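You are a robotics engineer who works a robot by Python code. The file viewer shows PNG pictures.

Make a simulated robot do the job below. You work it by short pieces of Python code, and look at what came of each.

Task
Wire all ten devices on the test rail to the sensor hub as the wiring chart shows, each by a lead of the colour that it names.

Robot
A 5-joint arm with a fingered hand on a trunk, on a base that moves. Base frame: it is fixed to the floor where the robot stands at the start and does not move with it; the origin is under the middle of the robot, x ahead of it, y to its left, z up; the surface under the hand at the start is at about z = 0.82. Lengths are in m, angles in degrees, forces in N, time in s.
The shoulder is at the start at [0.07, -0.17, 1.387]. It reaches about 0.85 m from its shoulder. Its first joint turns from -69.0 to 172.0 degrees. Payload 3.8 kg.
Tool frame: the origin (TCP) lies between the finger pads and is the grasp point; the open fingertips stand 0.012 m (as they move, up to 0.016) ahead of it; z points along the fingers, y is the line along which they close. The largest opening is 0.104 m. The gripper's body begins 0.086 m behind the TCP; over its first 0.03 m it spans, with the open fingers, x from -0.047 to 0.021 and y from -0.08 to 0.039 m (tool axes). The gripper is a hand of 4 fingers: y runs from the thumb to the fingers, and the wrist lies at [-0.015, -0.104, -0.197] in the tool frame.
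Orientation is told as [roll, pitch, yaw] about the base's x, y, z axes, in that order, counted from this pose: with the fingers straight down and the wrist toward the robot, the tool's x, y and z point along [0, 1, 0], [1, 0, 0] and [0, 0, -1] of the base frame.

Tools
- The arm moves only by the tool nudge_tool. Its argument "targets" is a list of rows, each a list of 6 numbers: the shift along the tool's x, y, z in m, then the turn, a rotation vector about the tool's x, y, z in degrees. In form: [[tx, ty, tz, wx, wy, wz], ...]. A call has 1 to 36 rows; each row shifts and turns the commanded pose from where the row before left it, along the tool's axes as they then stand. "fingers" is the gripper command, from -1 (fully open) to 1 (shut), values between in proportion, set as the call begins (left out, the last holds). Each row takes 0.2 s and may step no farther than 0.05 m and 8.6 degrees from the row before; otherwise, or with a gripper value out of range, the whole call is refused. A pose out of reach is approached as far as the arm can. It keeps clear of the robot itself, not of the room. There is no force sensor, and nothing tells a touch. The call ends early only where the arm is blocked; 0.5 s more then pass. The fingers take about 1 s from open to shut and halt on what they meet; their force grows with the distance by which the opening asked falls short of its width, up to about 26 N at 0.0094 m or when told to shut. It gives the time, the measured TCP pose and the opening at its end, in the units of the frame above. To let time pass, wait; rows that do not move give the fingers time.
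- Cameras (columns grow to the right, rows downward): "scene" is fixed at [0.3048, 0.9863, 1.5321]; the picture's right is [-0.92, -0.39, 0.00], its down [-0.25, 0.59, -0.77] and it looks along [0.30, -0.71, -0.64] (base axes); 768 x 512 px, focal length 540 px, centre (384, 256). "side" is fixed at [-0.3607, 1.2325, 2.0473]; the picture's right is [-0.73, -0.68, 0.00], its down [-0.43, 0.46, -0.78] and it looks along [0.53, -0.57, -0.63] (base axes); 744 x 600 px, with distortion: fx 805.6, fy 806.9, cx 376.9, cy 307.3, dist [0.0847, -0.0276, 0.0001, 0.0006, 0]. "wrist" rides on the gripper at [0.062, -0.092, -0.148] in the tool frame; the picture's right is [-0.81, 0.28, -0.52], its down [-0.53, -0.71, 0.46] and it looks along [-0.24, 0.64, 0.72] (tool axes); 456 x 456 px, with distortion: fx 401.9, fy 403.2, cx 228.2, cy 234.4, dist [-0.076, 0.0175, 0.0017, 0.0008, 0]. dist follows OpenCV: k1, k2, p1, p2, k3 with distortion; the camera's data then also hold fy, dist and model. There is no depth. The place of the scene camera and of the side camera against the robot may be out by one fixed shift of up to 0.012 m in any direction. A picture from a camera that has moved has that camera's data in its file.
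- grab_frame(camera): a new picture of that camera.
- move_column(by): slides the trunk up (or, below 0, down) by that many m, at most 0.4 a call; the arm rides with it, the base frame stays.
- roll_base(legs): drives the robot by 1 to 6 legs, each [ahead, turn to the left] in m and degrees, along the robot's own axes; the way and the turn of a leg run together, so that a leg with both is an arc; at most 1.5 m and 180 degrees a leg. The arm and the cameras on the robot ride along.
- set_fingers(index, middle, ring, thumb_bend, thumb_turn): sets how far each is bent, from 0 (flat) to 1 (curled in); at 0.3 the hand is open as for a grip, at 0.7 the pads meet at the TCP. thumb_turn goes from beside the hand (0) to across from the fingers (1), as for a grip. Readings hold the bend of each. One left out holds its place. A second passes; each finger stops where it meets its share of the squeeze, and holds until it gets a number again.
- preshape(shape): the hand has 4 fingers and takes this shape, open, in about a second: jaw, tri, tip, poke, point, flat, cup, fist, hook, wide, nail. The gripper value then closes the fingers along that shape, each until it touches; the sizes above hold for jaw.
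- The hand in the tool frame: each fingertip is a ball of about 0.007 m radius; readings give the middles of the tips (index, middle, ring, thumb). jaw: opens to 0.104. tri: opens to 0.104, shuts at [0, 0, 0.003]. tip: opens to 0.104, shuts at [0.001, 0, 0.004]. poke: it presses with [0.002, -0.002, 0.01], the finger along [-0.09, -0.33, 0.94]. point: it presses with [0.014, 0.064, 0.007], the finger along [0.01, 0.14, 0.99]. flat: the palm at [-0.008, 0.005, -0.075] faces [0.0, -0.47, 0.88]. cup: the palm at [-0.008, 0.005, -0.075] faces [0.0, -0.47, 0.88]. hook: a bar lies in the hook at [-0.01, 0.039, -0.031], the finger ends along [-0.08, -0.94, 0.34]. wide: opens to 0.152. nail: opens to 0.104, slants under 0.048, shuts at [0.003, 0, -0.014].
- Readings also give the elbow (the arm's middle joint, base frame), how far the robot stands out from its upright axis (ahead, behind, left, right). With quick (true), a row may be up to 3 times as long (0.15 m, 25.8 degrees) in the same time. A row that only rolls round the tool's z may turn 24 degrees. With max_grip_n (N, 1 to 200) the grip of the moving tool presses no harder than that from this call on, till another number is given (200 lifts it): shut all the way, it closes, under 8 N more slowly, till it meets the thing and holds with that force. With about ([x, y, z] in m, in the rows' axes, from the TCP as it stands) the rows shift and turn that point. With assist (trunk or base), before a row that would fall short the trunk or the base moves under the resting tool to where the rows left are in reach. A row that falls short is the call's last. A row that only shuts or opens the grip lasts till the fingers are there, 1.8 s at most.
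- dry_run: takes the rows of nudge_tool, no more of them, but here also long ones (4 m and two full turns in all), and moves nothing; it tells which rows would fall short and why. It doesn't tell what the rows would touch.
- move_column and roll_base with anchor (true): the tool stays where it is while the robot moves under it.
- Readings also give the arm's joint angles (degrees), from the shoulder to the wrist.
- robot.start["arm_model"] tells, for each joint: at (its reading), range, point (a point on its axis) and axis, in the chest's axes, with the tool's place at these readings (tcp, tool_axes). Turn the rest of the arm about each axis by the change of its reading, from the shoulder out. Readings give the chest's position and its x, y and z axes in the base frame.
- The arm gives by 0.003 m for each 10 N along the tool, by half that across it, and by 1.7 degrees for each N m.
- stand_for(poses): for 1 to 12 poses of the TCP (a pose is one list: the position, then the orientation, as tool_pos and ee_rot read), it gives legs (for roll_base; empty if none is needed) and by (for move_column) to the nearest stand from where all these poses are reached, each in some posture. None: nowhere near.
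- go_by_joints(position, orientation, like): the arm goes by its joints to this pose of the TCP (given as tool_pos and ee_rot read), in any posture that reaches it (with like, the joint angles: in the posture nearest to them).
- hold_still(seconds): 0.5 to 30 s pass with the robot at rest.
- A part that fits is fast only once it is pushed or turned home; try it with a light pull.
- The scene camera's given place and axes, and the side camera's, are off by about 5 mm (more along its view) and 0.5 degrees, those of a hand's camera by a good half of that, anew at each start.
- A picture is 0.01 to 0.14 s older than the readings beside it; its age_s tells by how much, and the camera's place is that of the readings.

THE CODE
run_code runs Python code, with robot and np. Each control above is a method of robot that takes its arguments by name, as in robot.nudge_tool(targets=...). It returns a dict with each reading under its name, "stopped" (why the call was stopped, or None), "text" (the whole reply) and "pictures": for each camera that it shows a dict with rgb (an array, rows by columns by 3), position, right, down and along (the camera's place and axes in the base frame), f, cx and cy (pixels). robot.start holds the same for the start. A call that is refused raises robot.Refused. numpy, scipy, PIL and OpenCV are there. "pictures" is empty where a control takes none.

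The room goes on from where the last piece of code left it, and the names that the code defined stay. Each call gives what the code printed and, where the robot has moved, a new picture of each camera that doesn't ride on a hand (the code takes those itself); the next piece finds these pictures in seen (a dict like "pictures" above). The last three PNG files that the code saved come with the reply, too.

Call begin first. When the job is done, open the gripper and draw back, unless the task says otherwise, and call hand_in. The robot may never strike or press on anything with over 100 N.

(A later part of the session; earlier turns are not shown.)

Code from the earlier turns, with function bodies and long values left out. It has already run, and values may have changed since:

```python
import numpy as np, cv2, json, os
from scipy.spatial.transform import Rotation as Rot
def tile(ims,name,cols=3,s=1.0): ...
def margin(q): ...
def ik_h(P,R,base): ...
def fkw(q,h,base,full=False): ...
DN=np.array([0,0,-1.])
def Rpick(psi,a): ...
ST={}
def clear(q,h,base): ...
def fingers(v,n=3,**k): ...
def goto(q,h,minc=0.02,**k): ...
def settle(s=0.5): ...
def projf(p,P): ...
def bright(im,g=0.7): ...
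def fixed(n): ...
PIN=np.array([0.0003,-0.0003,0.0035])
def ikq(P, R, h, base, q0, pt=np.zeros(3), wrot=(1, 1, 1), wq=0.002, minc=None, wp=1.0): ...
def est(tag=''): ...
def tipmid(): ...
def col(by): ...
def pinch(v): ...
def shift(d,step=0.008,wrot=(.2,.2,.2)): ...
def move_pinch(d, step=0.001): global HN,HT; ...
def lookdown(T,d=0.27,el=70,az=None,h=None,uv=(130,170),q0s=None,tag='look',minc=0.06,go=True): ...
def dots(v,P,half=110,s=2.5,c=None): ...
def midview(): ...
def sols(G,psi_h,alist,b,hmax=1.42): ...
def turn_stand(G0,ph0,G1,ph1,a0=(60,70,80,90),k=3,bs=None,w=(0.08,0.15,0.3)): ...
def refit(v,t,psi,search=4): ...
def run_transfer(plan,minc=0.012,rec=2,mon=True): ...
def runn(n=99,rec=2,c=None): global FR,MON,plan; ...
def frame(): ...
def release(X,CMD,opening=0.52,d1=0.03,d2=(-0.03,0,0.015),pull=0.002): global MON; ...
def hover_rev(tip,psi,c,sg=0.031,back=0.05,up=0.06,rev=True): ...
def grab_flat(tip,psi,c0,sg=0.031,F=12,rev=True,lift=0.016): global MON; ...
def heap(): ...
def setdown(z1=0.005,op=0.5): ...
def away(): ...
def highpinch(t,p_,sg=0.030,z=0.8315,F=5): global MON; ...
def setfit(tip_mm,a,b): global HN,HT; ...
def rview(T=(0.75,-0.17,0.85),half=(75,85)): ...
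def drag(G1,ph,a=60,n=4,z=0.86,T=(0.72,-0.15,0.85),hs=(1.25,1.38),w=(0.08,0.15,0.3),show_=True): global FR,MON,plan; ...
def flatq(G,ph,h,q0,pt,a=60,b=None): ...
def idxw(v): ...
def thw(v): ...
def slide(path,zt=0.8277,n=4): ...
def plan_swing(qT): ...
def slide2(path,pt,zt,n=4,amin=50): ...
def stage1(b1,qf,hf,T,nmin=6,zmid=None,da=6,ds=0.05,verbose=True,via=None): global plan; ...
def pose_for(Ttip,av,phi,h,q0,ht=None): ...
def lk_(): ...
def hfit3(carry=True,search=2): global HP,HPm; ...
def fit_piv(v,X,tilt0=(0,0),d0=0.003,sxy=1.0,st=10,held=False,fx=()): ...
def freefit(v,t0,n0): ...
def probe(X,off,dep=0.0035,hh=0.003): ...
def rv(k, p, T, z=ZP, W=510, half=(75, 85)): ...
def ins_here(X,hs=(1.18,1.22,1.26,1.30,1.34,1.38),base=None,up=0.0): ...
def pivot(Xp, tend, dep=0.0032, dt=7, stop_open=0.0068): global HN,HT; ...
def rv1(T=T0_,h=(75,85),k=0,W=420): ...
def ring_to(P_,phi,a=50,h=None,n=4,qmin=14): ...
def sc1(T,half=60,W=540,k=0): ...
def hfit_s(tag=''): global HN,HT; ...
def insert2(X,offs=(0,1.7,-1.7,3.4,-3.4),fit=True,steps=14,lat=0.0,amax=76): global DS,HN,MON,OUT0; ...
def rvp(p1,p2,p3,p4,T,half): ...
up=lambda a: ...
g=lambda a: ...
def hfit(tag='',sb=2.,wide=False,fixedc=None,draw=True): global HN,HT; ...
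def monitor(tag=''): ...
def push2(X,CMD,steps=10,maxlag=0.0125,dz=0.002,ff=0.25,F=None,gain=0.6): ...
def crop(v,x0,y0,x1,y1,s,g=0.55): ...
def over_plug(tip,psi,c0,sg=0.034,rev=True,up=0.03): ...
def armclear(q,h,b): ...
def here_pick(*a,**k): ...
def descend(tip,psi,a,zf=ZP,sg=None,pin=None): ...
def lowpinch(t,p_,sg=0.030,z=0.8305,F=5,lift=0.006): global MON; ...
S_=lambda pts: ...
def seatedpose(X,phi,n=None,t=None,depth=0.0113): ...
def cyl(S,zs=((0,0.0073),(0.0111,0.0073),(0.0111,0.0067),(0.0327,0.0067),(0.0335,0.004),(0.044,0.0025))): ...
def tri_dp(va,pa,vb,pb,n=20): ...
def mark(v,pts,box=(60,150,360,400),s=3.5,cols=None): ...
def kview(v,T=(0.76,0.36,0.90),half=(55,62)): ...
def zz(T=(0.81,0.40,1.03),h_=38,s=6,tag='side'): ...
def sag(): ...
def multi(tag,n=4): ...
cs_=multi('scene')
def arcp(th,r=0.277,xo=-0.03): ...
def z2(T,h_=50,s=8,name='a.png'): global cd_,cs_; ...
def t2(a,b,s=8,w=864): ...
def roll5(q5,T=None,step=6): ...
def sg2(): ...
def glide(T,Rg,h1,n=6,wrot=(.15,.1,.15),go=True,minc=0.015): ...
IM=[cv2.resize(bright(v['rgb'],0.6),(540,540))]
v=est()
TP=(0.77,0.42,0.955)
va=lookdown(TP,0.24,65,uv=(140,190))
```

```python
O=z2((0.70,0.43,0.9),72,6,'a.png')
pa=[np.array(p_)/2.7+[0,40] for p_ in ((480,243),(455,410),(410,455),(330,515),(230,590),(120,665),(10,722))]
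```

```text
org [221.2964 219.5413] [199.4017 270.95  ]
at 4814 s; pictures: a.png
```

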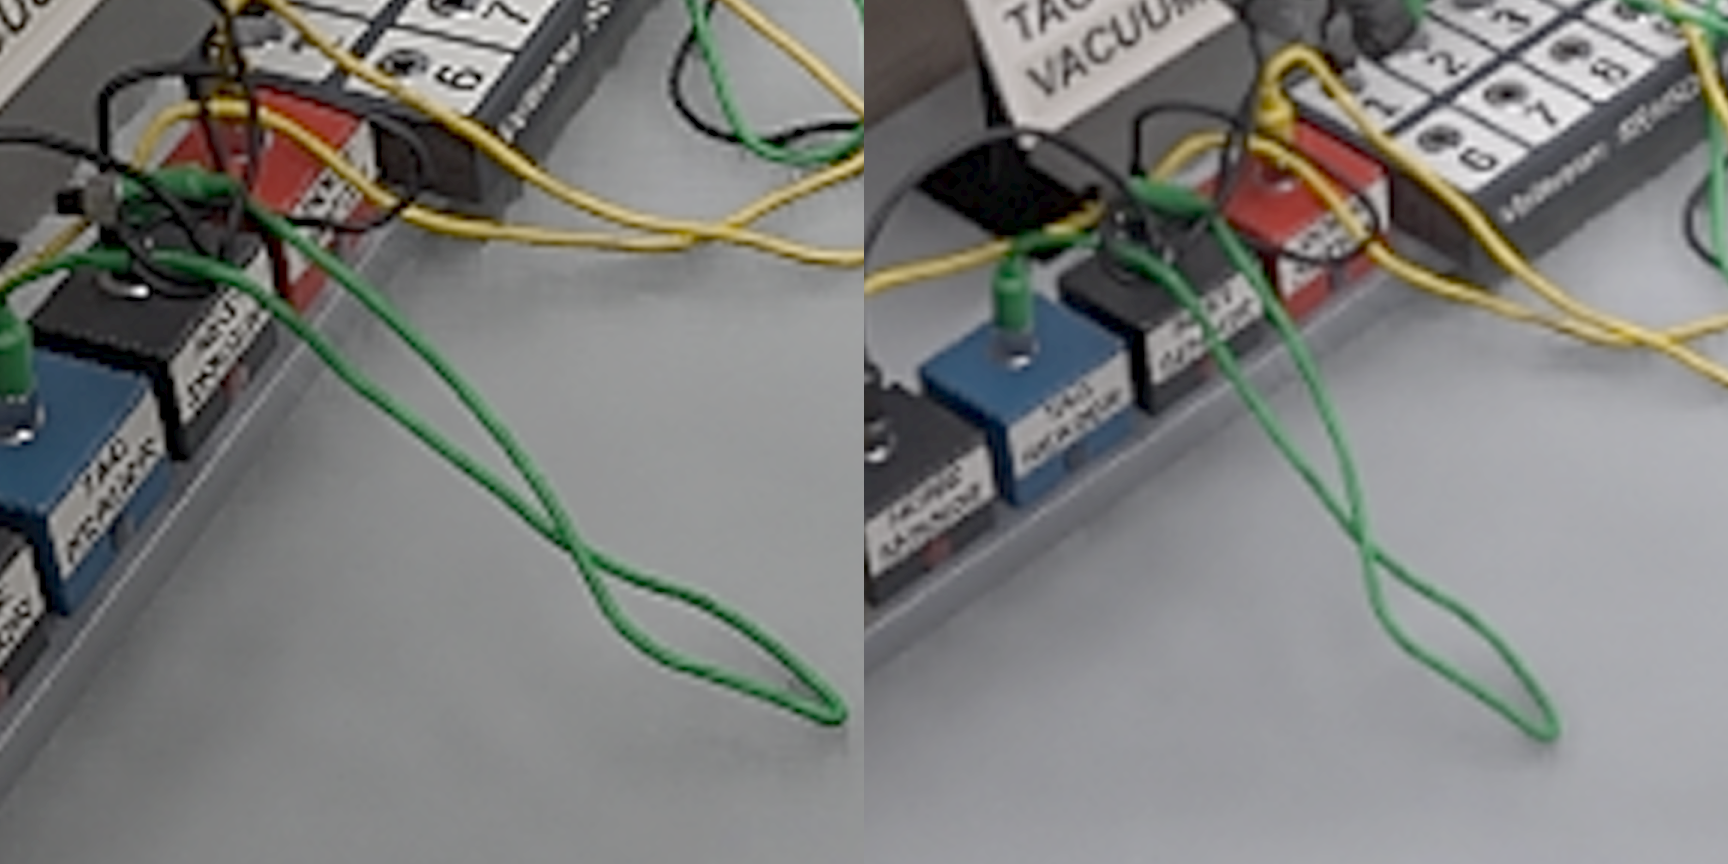

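```python
pb=[np.array(p_)/6+O[0] for p_ in ((55,200),(200,183),(235,187),(262,218),(340,275),(430,355),(490,425),(545,500),(580,555),(620,625))]
TAIL=tri_dp(va,pa,cs_,pb)
pa2=[np.array(p_)/2.7+[0,40] for p_ in ((330,200),(300,305),(240,412),(170,468),(95,525),(10,612))]
pb2=[np.array(p_)/6+O[0] for p_ in ((10,285),(70,262),(160,260),(230,277),(300,325),(360,385),(450,450),(550,530),(600,565))]
HEAD=tri_dp(va,pa2,cs_,pb2)
```

```text
[178. 130.] [0.827 0.416 0.934] e 0.2 1 L 0.000
[169. 192.] [0.786 0.397 0.938] e 0.0 29 L 0.045
[152. 209.] [0.772 0.398 0.931] e 0.0 58 L 0.060
[122. 231.] [0.75  0.404 0.927] e 0.2 74 L 0.084
[ 85. 259.] [0.724 0.41  0.918] e 0.0 91 L 0.113
[ 44. 286.] [0.697 0.416 0.904] e 0.1 111 L 0.143
[  4. 307.] [0.674 0.426 0.891] e 0.0 132 L 0.171
[122. 114.] [0.799 0.451 0.946] e 0.1 18 L 0.000
[111. 153.] [0.775 0.442 0.949] e 0.1 39 L 0.026
[ 89. 193.] [0.75  0.437 0.943] e 0.0 64 L 0.052
[ 63. 213.] [0.733 0.44  0.939] e 0.1 78 L 0.070
[ 35. 234.] [0.716 0.443 0.929] e 0.0 95 L 0.090
[  4. 267.] [0.693 0.444 0.915] e 0.1 114 L 0.117
at 4814 s; pictures: none, as the robot has not moved
```

```python
Gt=np.array([0.71,0.413,0.911]);print(PIN,tipmid(),ST['base'])
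res=[]
for b in (ST['base'],np.r_[ST['base'][:2],60],np.r_[ST['base'][:2],70],np.r_[ST['base'][:2],80]):
  for ph in (150,160,170):
    for c in sols(Gt,ph,(80,90,100,110),b,hmax=1.46): res.append((c['score'],ph,c))
res.sort(key=lambda o:-o[0])
for s_,ph,c in res[:30]: print(round(s_,2),ph,c['a'],np.round(c['base'],2),round(c['h'],3),np.round(c['q']))
```

```text
[ 0.003  -0.0003 -0.0143] [ 0.0024 -0.0005 -0.0144] [ 0.0698  0.2498 49.9692]
1.0 160 110 [ 0.07  0.25 80.  ] 1.422 [-43.  66.  82. -17.  60.]
1.0 170 110 [ 0.07  0.25 80.  ] 1.422 [-44.  66.  79.  -6.  53.]
0.95 150 110 [ 0.07  0.25 80.  ] 1.404 [-47.  70.  88. -28.  73.]
0.93 150 80 [ 0.07  0.25 49.97] 1.152 [-43. 127.  93.  14. 126.]
0.86 170 80 [ 0.07  0.25 60.  ] 1.222 [-49. 111.  81.  30. 101.]
0.85 160 90 [ 0.07  0.25 49.97] 1.164 [-45. 129.  95.  10. 114.]
0.85 170 100 [ 0.07  0.25 49.97] 1.167 [-45. 129.  98.   5. 100.]
0.84 160 80 [ 0.07  0.25 60.  ] 1.241 [-49. 109.  86.  19. 107.]
0.82 170 90 [ 0.07  0.25 49.97] 1.135 [-42. 129.  91.  22. 106.]
0.82 170 110 [ 0.07  0.25 49.97] 1.179 [-46. 130. 104. -10.  95.]
0.82 170 110 [ 0.07  0.25 60.  ] 1.264 [-50. 108. 101. -15.  81.]
0.81 150 90 [ 0.07  0.25 49.97] 1.188 [-48. 130.  98.  -0. 122.]
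0.81 160 100 [ 0.07  0.25 80.  ] 1.405 [-50.  73.  80.  -4.  74.]
0.8 150 80 [ 0.07  0.25 60.  ] 1.256 [-50. 108.  90.   9. 114.]
0.79 170 100 [ 0.07  0.25 80.  ] 1.4 [-50.  74.  76.   5.  68.]
0.79 170 90 [ 0.07  0.25 60.  ] 1.25 [-50. 110.  88.  15.  94.]
0.77 170 100 [ 0.07  0.25 60.  ] 1.264 [-51. 109.  95.  -0.  88.]
0.77 150 100 [ 0.07  0.25 80.  ] 1.404 [-51.  74.  84. -14.  83.]
0.76 160 100 [ 0.07  0.25 49.97] 1.19 [-48. 131. 101.  -5. 109.]
0.76 150 80 [ 0.07  0.25 80.  ] 1.388 [-51.  75.  71.  15.  96.]
0.74 160 90 [ 0.07  0.25 60.  ] 1.262 [-51. 110.  92.   5. 102.]
0.73 150 90 [ 0.07  0.25 80.  ] 1.4 [-51.  75.  78.   0.  90.]
0.71 160 90 [ 0.07  0.25 80.  ] 1.392 [-52.  76.  74.  10.  84.]
0.69 160 80 [ 0.07  0.25 80.  ] 1.373 [-52.  78.  68.  24.  92.]
0.67 160 100 [ 0.07  0.25 60.  ] 1.271 [-53. 111.  98. -10.  97.]
0.65 170 90 [ 0.07  0.25 80.  ] 1.381 [-53.  78.  71.  19.  78.]
0.65 150 90 [ 0.07  0.25 60.  ] 1.271 [-53. 111.  95.  -5. 111.]
0.63 170 80 [ 0.07  0.25 70.  ] 1.3 [-53.  95.  74.  30.  93.]
0.62 160 110 [ 0.07  0.25 60.  ] 1.27 [-54. 113. 104. -24.  93.]
0.61 160 110 [ 0.07  0.25 49.97] 1.205 [-52. 134. 106. -20. 107.]
at 4814 s; pictures: none, as the robot has not moved
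```

```python
c=sorted(sols(Gt,165,(95,),ST['base']),key=lambda c:-c['score'])[0];print(c)
goto(c['q'],c['h']+0.09,0.02);settle();col(-0.04);settle();v=est();print(np.round(pinch(v),3),ST['r']['opening'])
tile([mark(v,np.vstack([TAIL,HEAD,[Gt],[pinch(v)]]),(80,130,400,420),3,cols=[(255,0,255)]*len(TAIL)+[(0,0,255)]*len(HEAD)+[(255,0,0),(255,255,0)])],'a.png',1)
```

```text
{'score': np.float64(0.8384702154180061), 'base': array([ 0.0698,  0.2498, 49.9692]), 'h': np.float64(1.1665787463241042), 'q': array([-45.0074, 129.1622,  96.3394,   7.9684, 106.9375]), 'a': 95}
[0.71  0.412 0.958] 0.0265
at 4828 s; pictures: scene, side, a.png
```

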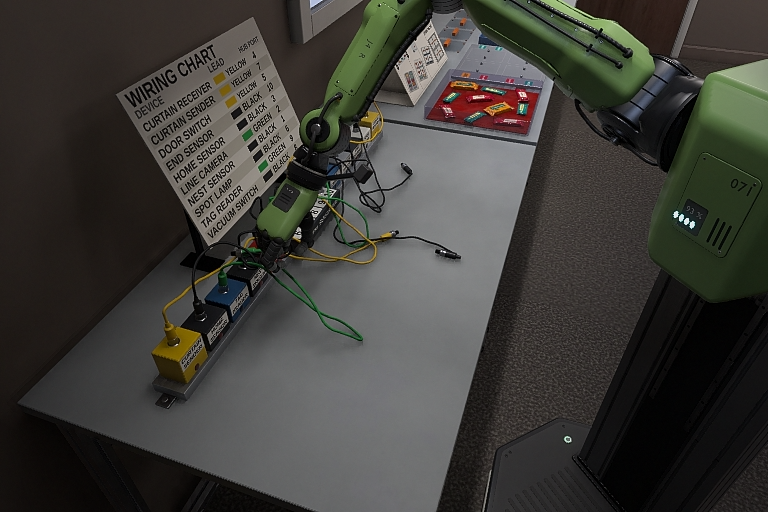

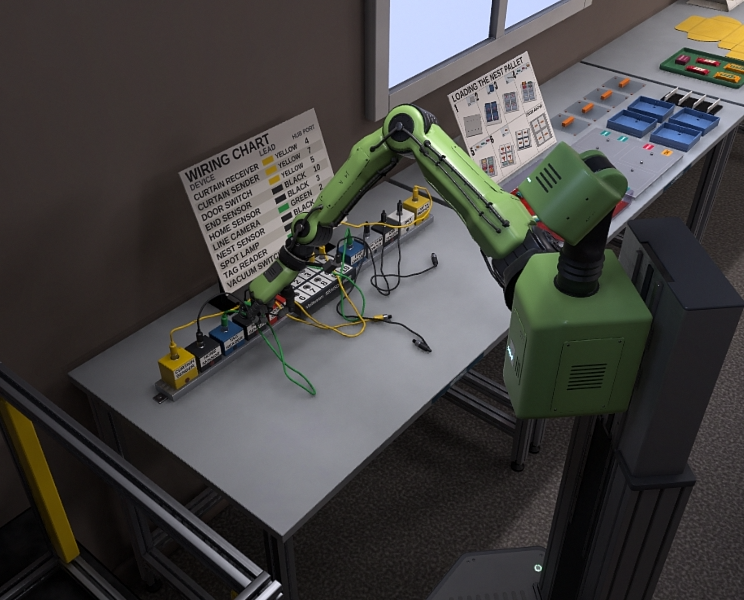

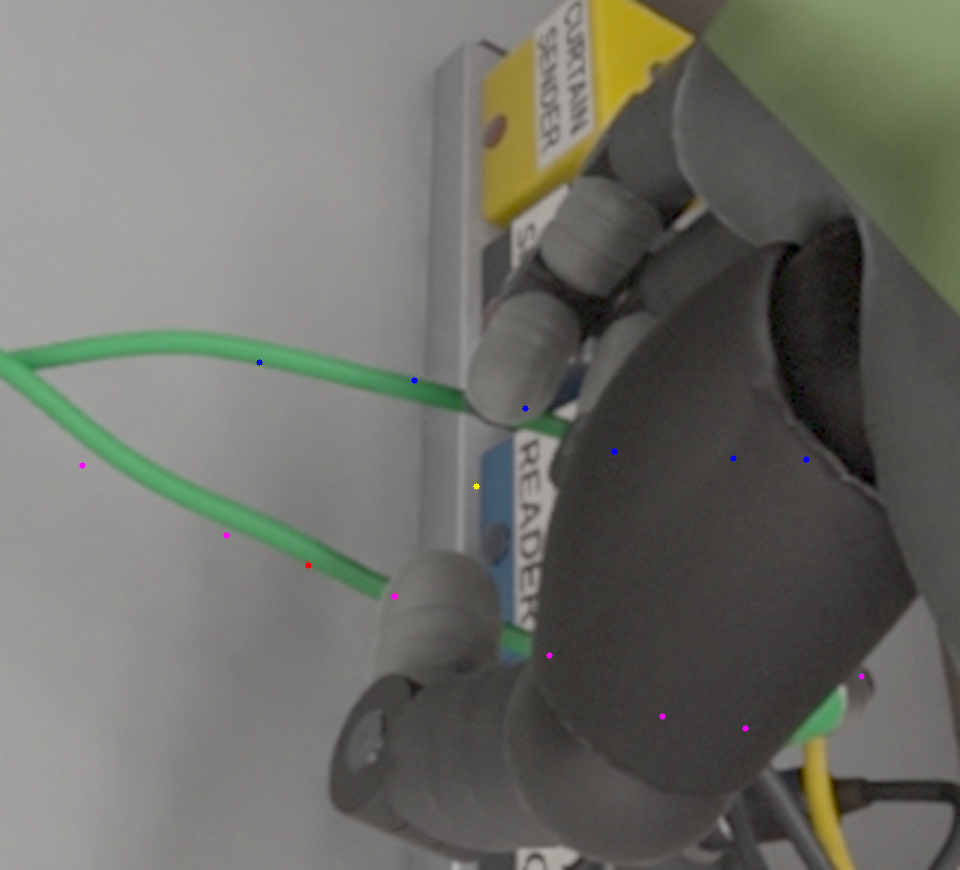

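```python
fingers(0.65,3);col(-0.025);settle();v=est();IM=[dots(v,[Gt,pinch(v)],90,3)]
col(0.9125-pinch(v)[2]);settle();v=est();print(np.round(pinch(v),4),ST['r']['opening']);IM+=[dots(v,[Gt,pinch(v)],90,3),zz(Gt,35,7.7,'scene'),zz(Gt,35,7.7,'side')];tile(IM,'a.png',2)
```

```text
[0.7097 0.4115 0.9129] 0.018
at 4833 s; pictures: scene, side, a.png
```

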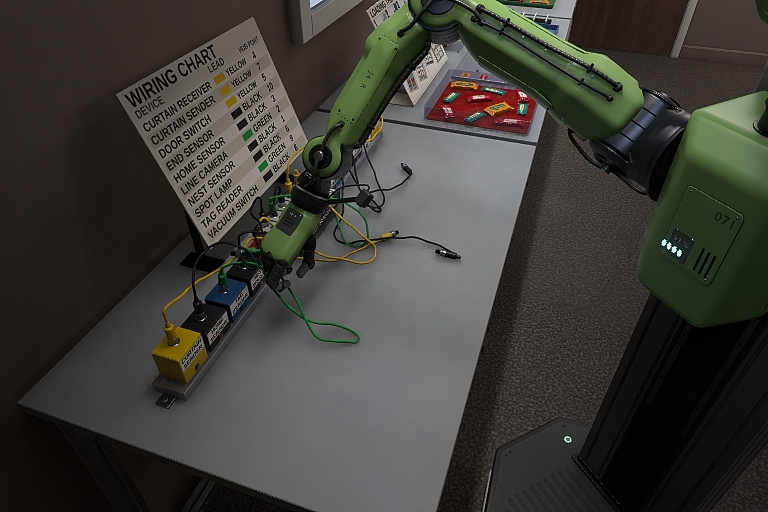

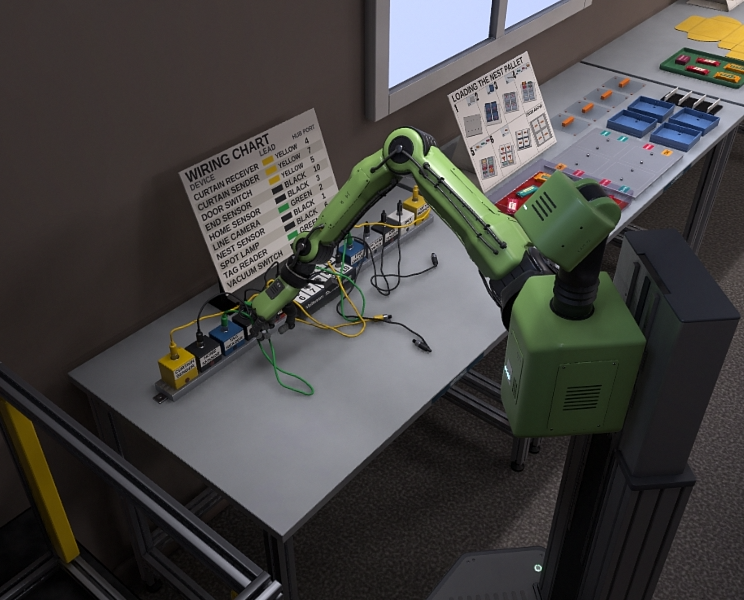

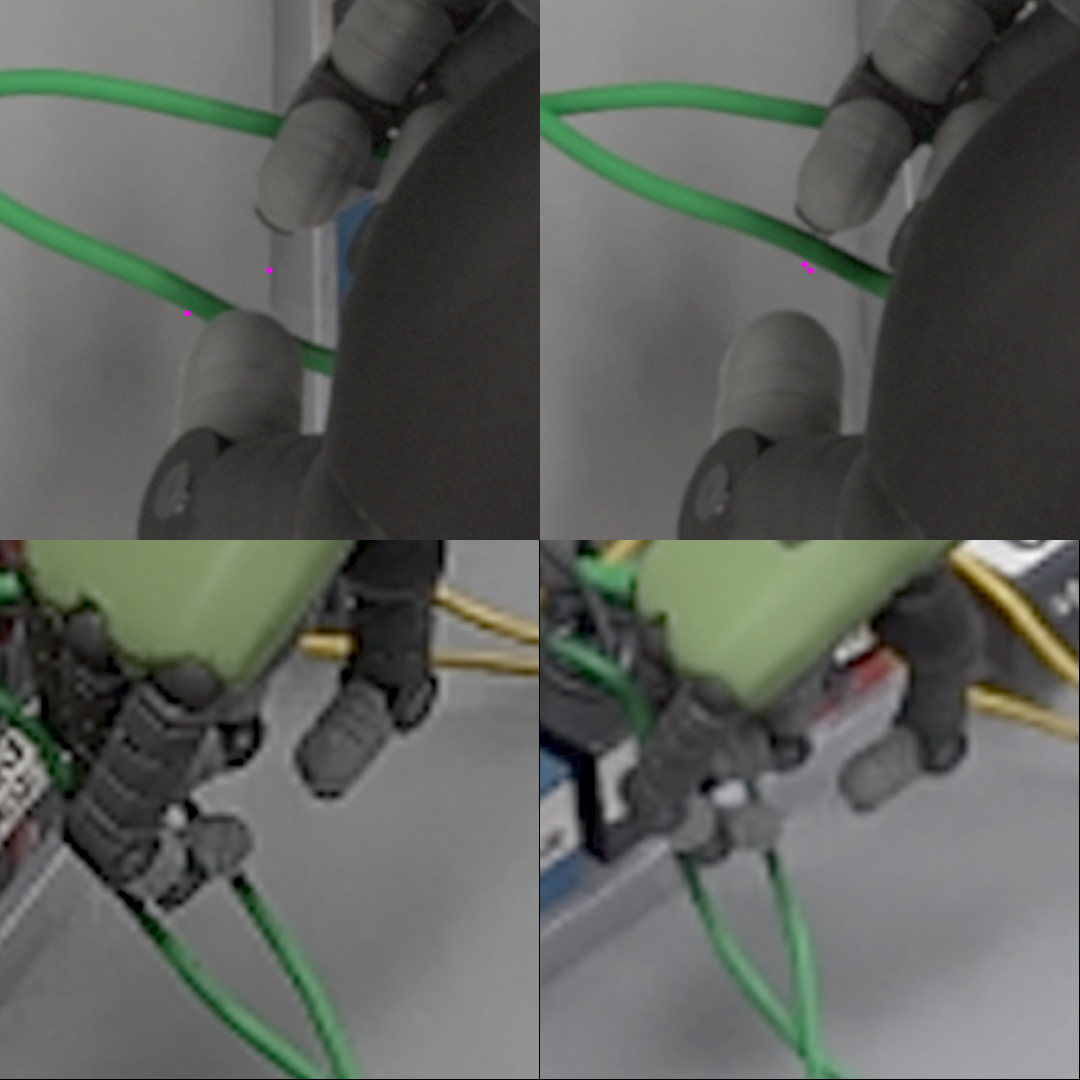

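```python
cw=projf(v,pinch(v))[0]-90;cs_=fixed('scene');cd_=fixed('side');os_=projf(cs_,Gt)[0]-35;od_=projf(cd_,Gt)[0]-35
pa=[(np.array(p_)-[540,0])/3+cw for p_ in ((880,283),(810,245),(740,212),(660,185),(590,145))]
pb=[(np.array(p_)-[0,540])/7.7+os_ for p_ in ((170,790),(205,835),(240,882),(280,940),(315,1000),(345,1060))]
T1=tri_dp(v,pa,cs_,pb)
pb=[(np.array(p_)-[540,540])/7.7+od_ for p_ in ((740,740),(757,790),(772,860),(795,930),(808,990),(812,1050))]
T2=tri_dp(v,pa,cd_,pb)
```

```text
[260. 294.] [0.728 0.418 0.906] e 0.1 12 L 0.000
[237. 282.] [0.718 0.422 0.901] e 0.1 30 L 0.012
[214. 271.] [0.708 0.427 0.895] e 0.0 47 L 0.024
[187. 262.] [0.698 0.431 0.887] e 0.0 65 L 0.038
[164. 248.] [0.687 0.437 0.881] e 0.2 82 L 0.052
[260. 294.] [0.727 0.417 0.907] e 0.1 23 L 0.000
[237. 282.] [0.718 0.422 0.901] e 0.2 34 L 0.012
[214. 271.] [0.708 0.427 0.895] e 0.0 46 L 0.025
[187. 262.] [0.698 0.431 0.886] e 0.1 59 L 0.038
[164. 248.] [0.688 0.437 0.88 ] e 0.0 74 L 0.052
at 4833 s; pictures: none, as the robot has not moved
```

```python
def gmask(c):
    r=c['rgb'].astype(float);return np.clip((r[...,1]-np.maximum(r[...,0],r[...,2]))/(r.sum(2)/3+15),0,1)
def cable_near(P,d,cams,rad=0.02,half=0.012,res=0.001):
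    # best offset (perpendicular to d) of a green cable piece near P, by colour in several cameras
    d=np.array(d)/np.linalg.norm(d);e1=np.cross(d,DN);e1/=np.linalg.norm(e1);e2=np.cross(d,e1);g=np.arange(-rad,rad+1e-9,res);A,B=np.meshgrid(g,g);S_=np.ones(A.shape)
    for c_,ts in cams:
        m=cv2.GaussianBlur(gmask(c_).astype(np.float32),(0,0),0.7 if c_['rgb'].shape[1]>500 else 3);acc=0
        for t in ts:
            pts=P+t*d+A.reshape(-1,1)*e1+B.reshape(-1,1)*e2;uv=projf(c_,pts).astype(np.float32);acc=acc+cv2.remap(m,uv[:,0].reshape(A.shape),uv[:,1].reshape(A.shape),cv2.INTER_LINEAR)
        S_*=acc/len(ts)
    i=np.unravel_index(S_.argmax(),S_.shape);return P+A[i]*e1+B[i]*e2,S_.max()
def tail_here():
    v=est();s_=fixed('scene');d_=fixed('side');dd=np.array([-0.76,0.35,-0.55])
    P,sc=cable_near(pinch(v),dd,[(v,(-0.005,0,0.005,0.01)),(s_,(0.015,0.02,0.025)),(d_,(0.015,0.02,0.025))],0.016);print('cable',np.round(P,4),'pinch',np.round(pinch(v),4),np.round((P-pinch(v))*1000,1),sc)
    tile([dots(v,[P,pinch(v)],90,3),zz(Gt,35,7.7,'scene'),zz(Gt,35,7.7,'side')],'a.png',3);return v,P
move_pinch([0.006,0.008,0],0.002);col(-0.014);settle();v,Pc=tail_here()
```

```text
cable [0.7263 0.427  0.8874] pinch [0.7152 0.42   0.8983] [ 11.1   7.  -10.9] 0.059180865388231516
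at 4836 s; pictures: scene, side, a.png
```

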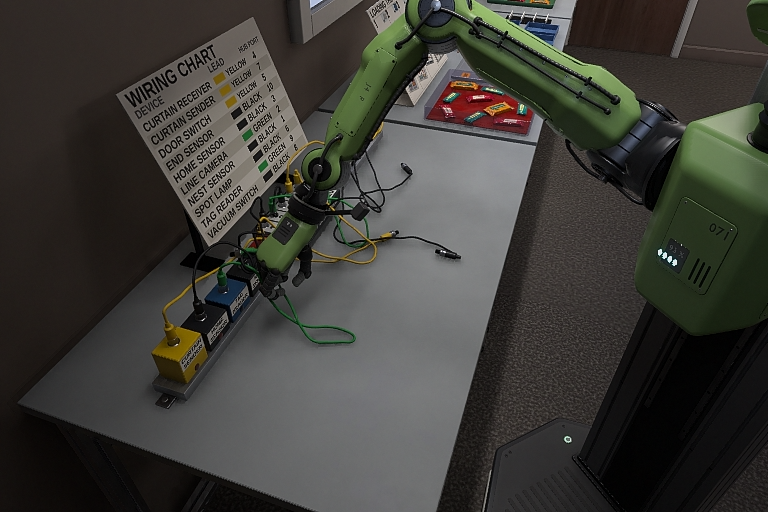

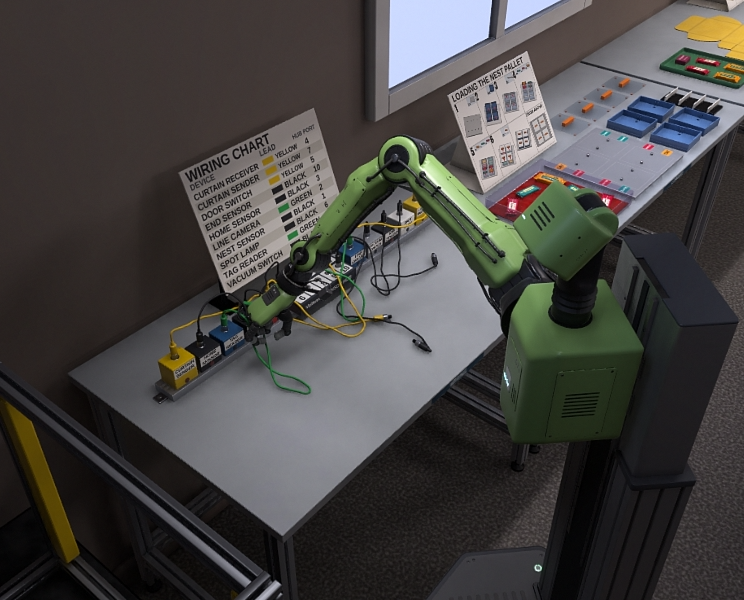

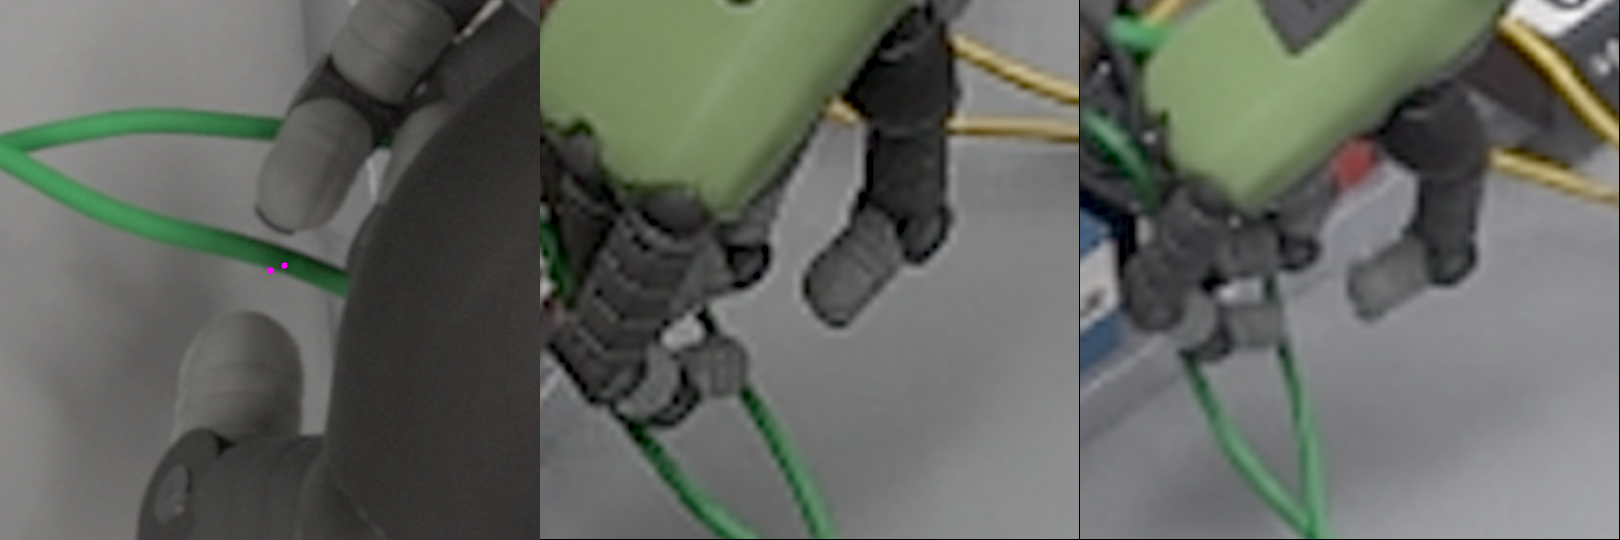

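```python
col(0.07);settle();v=est();O=z2((0.70,0.43,0.9),72,6,'a.png');tile([crop(v,0,100,400,456,2.4)],'b.png',1)
```

```text
org [221.2964 219.5413] [199.4017 270.95  ]
at 4837 s; pictures: scene, side, a.png, b.png
```

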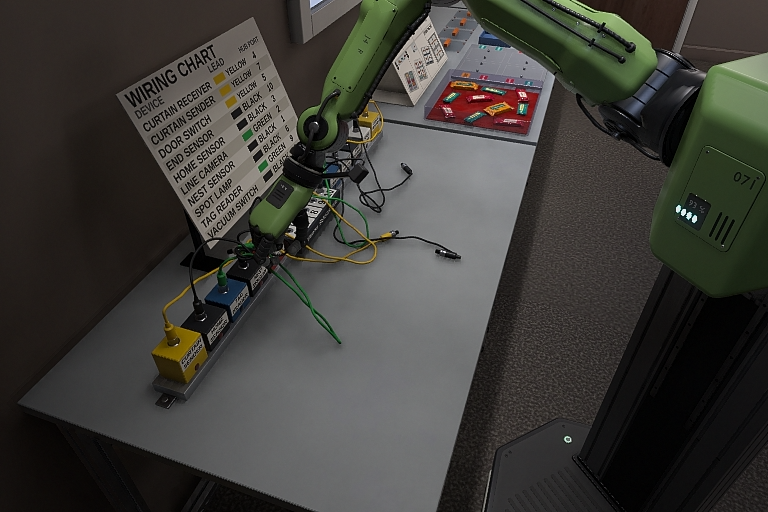

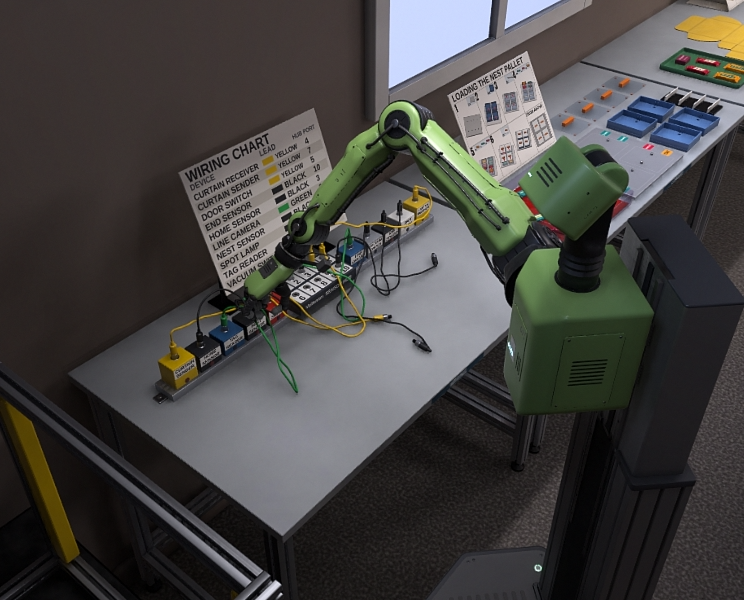

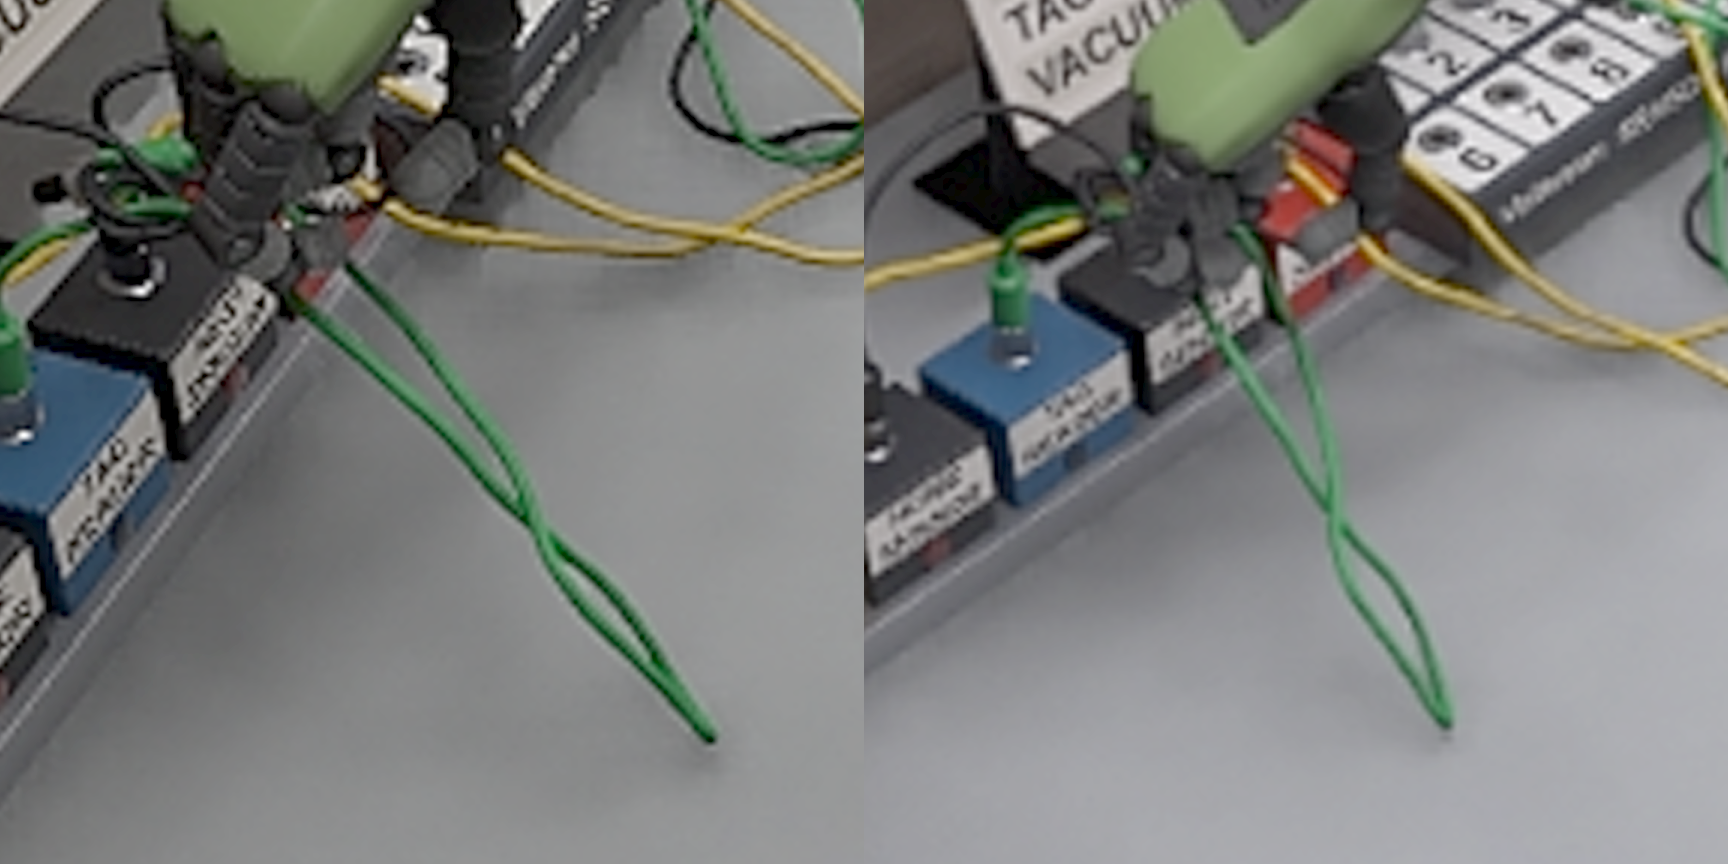

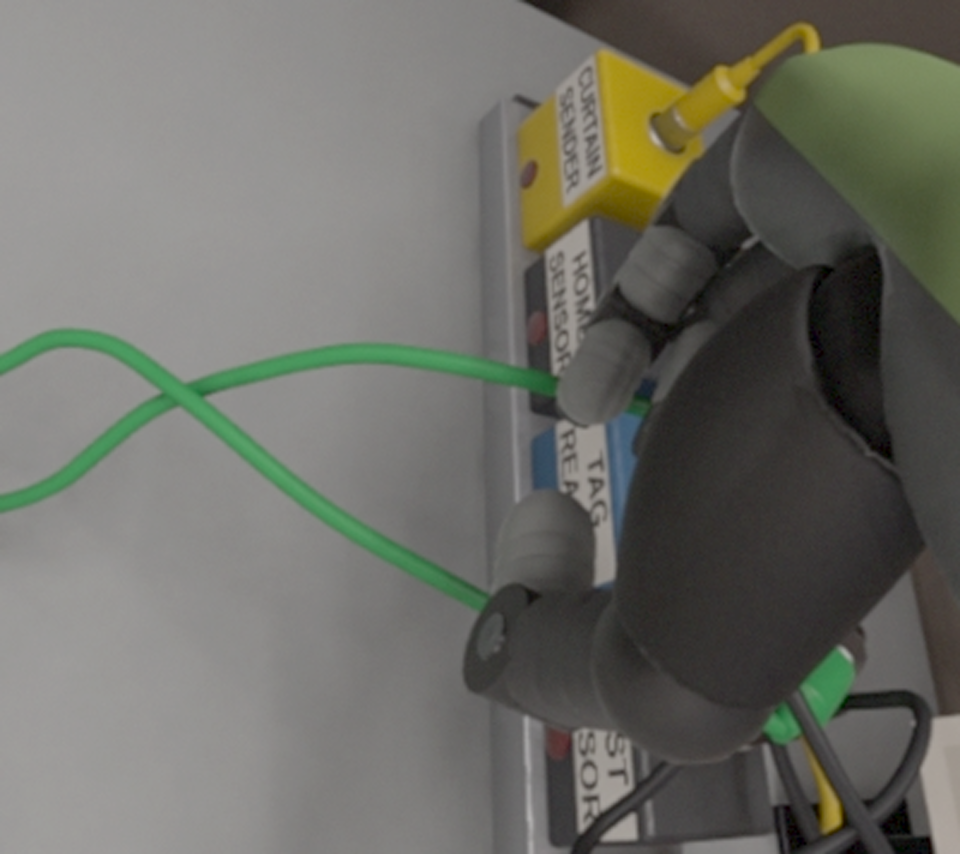

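```python
pa=[np.array(p_)/2.4+[0,100] for p_ in ((480,602),(410,565),(340,520),(270,468),(190,400),(110,345))]
pb=[np.array(p_)/6+O[0] for p_ in ((290,210),(350,268),(410,330),(470,410),(515,475),(545,550),(590,610))]
TAIL=tri_dp(v,pa,cs_,pb)
pa=[np.array(p_)/2.4+[0,100] for p_ in ((550,380),(460,363),(370,352),(290,362),(210,385))]
pb=[np.array(p_)/6+O[0] for p_ in ((240,245),(298,300),(360,360),(430,420),(490,490),(540,530),(590,570))]
HEAD=tri_dp(v,pa,cs_,pb)
def Rcab(d,rollang,flip=False):
    x=np.array(d)/np.linalg.norm(d);z=DN-x*(DN@x);z/=np.linalg.norm(z);R=np.array([x,np.cross(z,x),z]).T
    return R@Rot.from_euler('x',rollang,degrees=True).as_matrix()
```

```text
[200. 351.] [0.728 0.407 0.921] e 0.2 30 L 0.000
[171. 335.] [0.713 0.413 0.917] e 0.1 42 L 0.017
[142. 317.] [0.698 0.421 0.912] e 0.0 53 L 0.034
[112. 295.] [0.683 0.43  0.908] e 0.1 65 L 0.052
[ 79. 267.] [0.665 0.442 0.904] e 0.1 82 L 0.074
[ 46. 244.] [0.649 0.455 0.893] e 0.1 103 L 0.098
[229. 258.] [0.724 0.445 0.951] e 0.2 22 L 0.000
[192. 251.] [0.708 0.448 0.942] e 0.2 38 L 0.019
[154. 247.] [0.692 0.45  0.932] e 0.2 53 L 0.037
[121. 251.] [0.68  0.449 0.919] e 0.1 67 L 0.055
[ 88. 260.] [0.669 0.447 0.902] e 0.1 83 L 0.075
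at 4837 s; pictures: none, as the robot has not moved
```

```python
Gt=np.array([0.718,0.411,0.918]);res=[]
for b3 in (50,60,70,80,40):
  b=np.r_[ST['base'][:2],b3] if b3!=50 else ST['base']
  for az in (140,155,170):
    for el in (0,15,30):
      for r_ in (-40,-55):
        d=[np.cos(np.radians(az))*np.cos(np.radians(el)),np.sin(np.radians(az))*np.cos(np.radians(el)),-np.sin(np.radians(el))];R=Rcab(d,r_)
        for h,q,sl in ik_h(Gt-R@PIN,R,b):
            if 1.1<h<1.44 and margin(q)>6: res.append((min(margin(q),20)/20-0.01*abs(az-158)-0.01*abs(el-15)-0.01*abs(b3-50),b3,az,el,r_,h,q,clear(q,h,b)))
res.sort(key=lambda o:-o[0])
for o in res[:25]: print(round(o[0],2),o[1:5],round(o[5],3),np.round(o[6]),round(o[7],3))
```

```text
0.97 (50, 155, 15, -40) 1.144 [-16.  76. 108.  -6.  57.] 0.067
0.97 (50, 155, 15, -55) 1.213 [-10.  53.  91.  19.  37.] 0.054
0.87 (60, 155, 15, -40) 1.384 [-14.  45.  70.  22.  29.] 0.067
0.87 (60, 155, 15, -55) 1.388 [-5. 39. 49. 50. 23.] 0.054
0.82 (50, 140, 15, -40) 1.293 [ -9.  41.  96. -11.  26.] 0.067
0.82 (50, 140, 15, -55) 1.397 [ 1. 27. 58. 34. 12.] 0.054
0.82 (50, 155, 0, -40) 1.132 [-16.  79. 104.   1.  75.] 0.066
0.82 (50, 155, 0, -55) 1.209 [-10.  53.  90.  19.  52.] 0.057
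0.82 (50, 155, 30, -40) 1.158 [-14.  70. 110. -11.  37.] 0.069
0.82 (50, 155, 30, -55) 1.214 [-11.  53.  93.  18.  22.] 0.04
0.78 (60, 170, 15, -40) 1.288 [-22.  62.  78.  30.  42.] 0.065
0.78 (60, 170, 15, -55) 1.282 [-14.  54.  65.  51.  37.] 0.054
0.73 (50, 170, 30, -40) 1.121 [-16.  81. 102.  11.  45.] 0.061
0.73 (50, 170, 30, -55) 1.108 [-10.  71.  93.  30.  39.] 0.04
0.72 (60, 155, 0, -40) 1.348 [-17.  51.  74.  23.  50.] 0.066
0.72 (60, 155, 0, -55) 1.383 [-4. 39. 47. 51. 39.] 0.057
0.72 (60, 155, 30, -40) 1.427 [-9. 38. 60. 27.  7.] 0.069
0.72 (60, 155, 30, -55) 1.392 [-6. 38. 51. 49.  8.] 0.04
0.68 (70, 170, 15, -40) 1.397 [-18.  50.  50.  49.  33.] 0.065
0.68 (70, 170, 15, -55) 1.367 [-8. 47. 32. 72. 31.] 0.054
0.67 (50, 140, 0, -40) 1.169 [-13.  65. 111. -21.  65.] 0.066
0.67 (50, 140, 0, -55) 1.397 [ 2. 27. 55. 35. 27.] 0.057
0.67 (50, 140, 30, -40) 1.114 [ -9.  68. 121. -38.  39.] 0.069
0.67 (50, 140, 30, -55) 1.394 [-0. 27. 61. 32. -3.] 0.04
0.63 (60, 170, 0, -40) 1.26 [-22.  67.  77.  34.  61.] 0.065
at 4837 s; pictures: none, as the robot has not moved
```

```python
o=[o for o in res if o[1:5]==(50,155,15,-55)][0];hq,qq=o[5],o[6];Rg=fkw(qq,hq,ST['base'])[1]
qpre,ep,er=ikq(Gt-0.045*Rg[:,2],Rg,hq,ST['base'],qq,pt=PIN,wrot=(.3,.3,.3));print(np.round(qpre),ep,er)
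col(0.07);fingers(0.5,2);goto(qpre,hq+0.12,0.02);col(-0.08);col(hq-ST['h']);settle();v=est();print(np.round(pinch(v),3),clear(ST['q'],ST['h'],ST['base']))
tile([mark(v,np.vstack([TAIL,HEAD,[Gt],[pinch(v)]]),(80,130,400,420),3,cols=[(255,0,255)]*len(TAIL)+[(0,0,255)]*len(HEAD)+[(255,0,0),(255,255,0)])],'a.png',1)
```

```text
[-16.  65.  89.  34.  47.] [ 0.2666  0.2915 -0.2088] [-0.7996 12.4732 -7.2976]
[0.696 0.381 0.942] 0.08355125554761923
at 4847 s; pictures: scene, side, a.png
```

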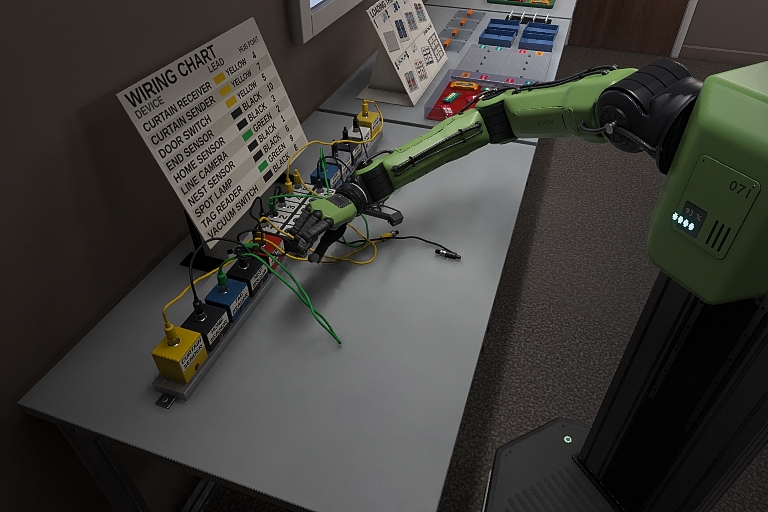

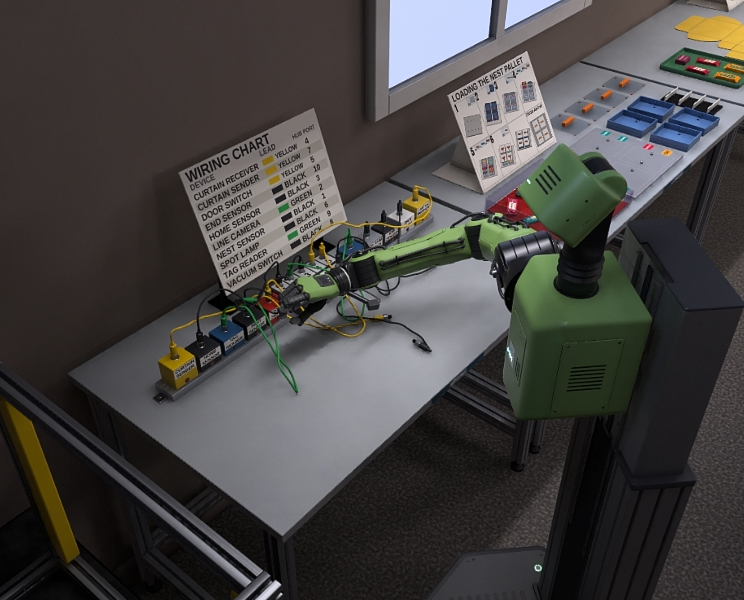

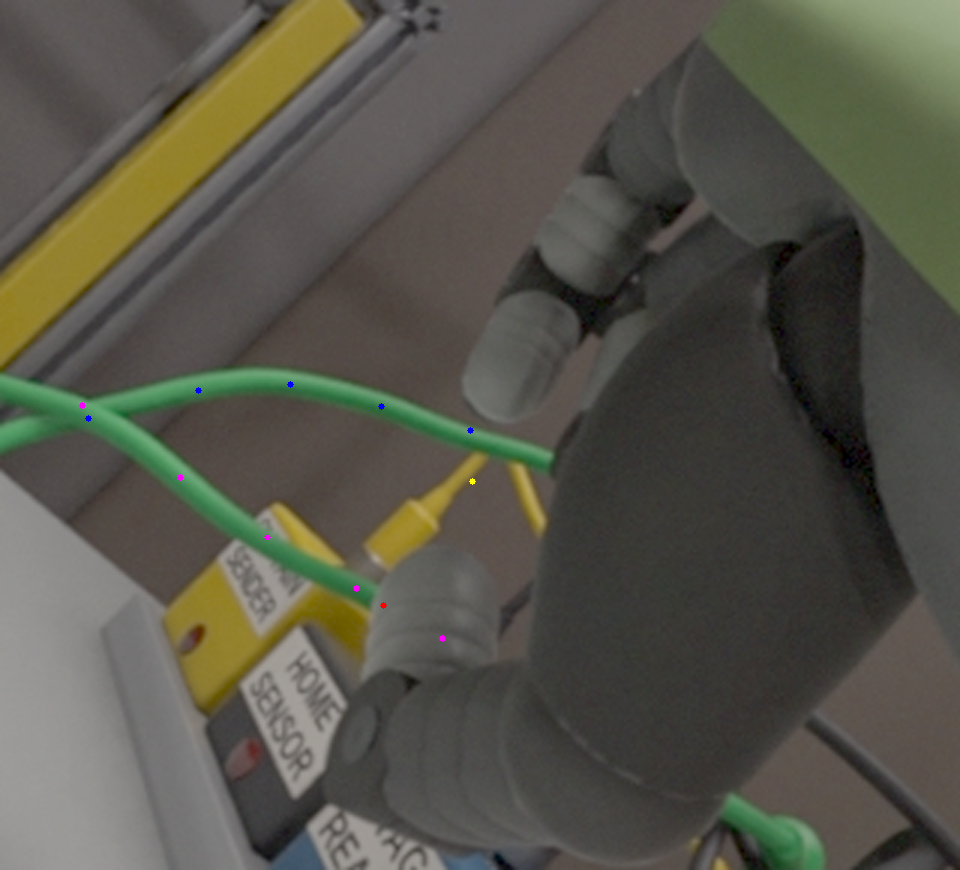

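```python
v=glide(Gt,Rg,hq,4,wrot=(.3,.3,.3));print(np.round(pinch(v),4),np.round(ST['q']))
def tail_here(dd=(-0.88,0.38,-0.27)):
    v=est();s_=fixed('scene');d_=fixed('side');dd=np.array(dd)
    P,sc=cable_near(pinch(v),dd,[(v,(-0.005,0,0.005,0.01)),(s_,(0.01,0.015,0.02)),(d_,(0.01,0.015,0.02))],0.014);print('cable',np.round(P,4),'pinch',np.round(pinch(v),4),np.round((P-pinch(v))*1000,1),'tool',np.round(v['Rm'].T@(P-pinch(v))*1000,1),sc)
    tile([dots(v,[P,pinch(v)],90,3),zz(Gt,35,7.7,'scene'),zz(Gt,35,7.7,'side')],'a.png',3);return v,P
v,Pc=tail_here()
```

```text
[0.7168 0.4117 0.9217] [-10.  53.  92.  18.  37.]
cable [0.7178 0.4113 0.9179] pinch [0.7168 0.4117 0.9217] [ 1.  -0.4 -3.9] tool [-0.  -3.3  2.3] 0.07094383884974444
at 4851 s; pictures: scene, side, a.png
```

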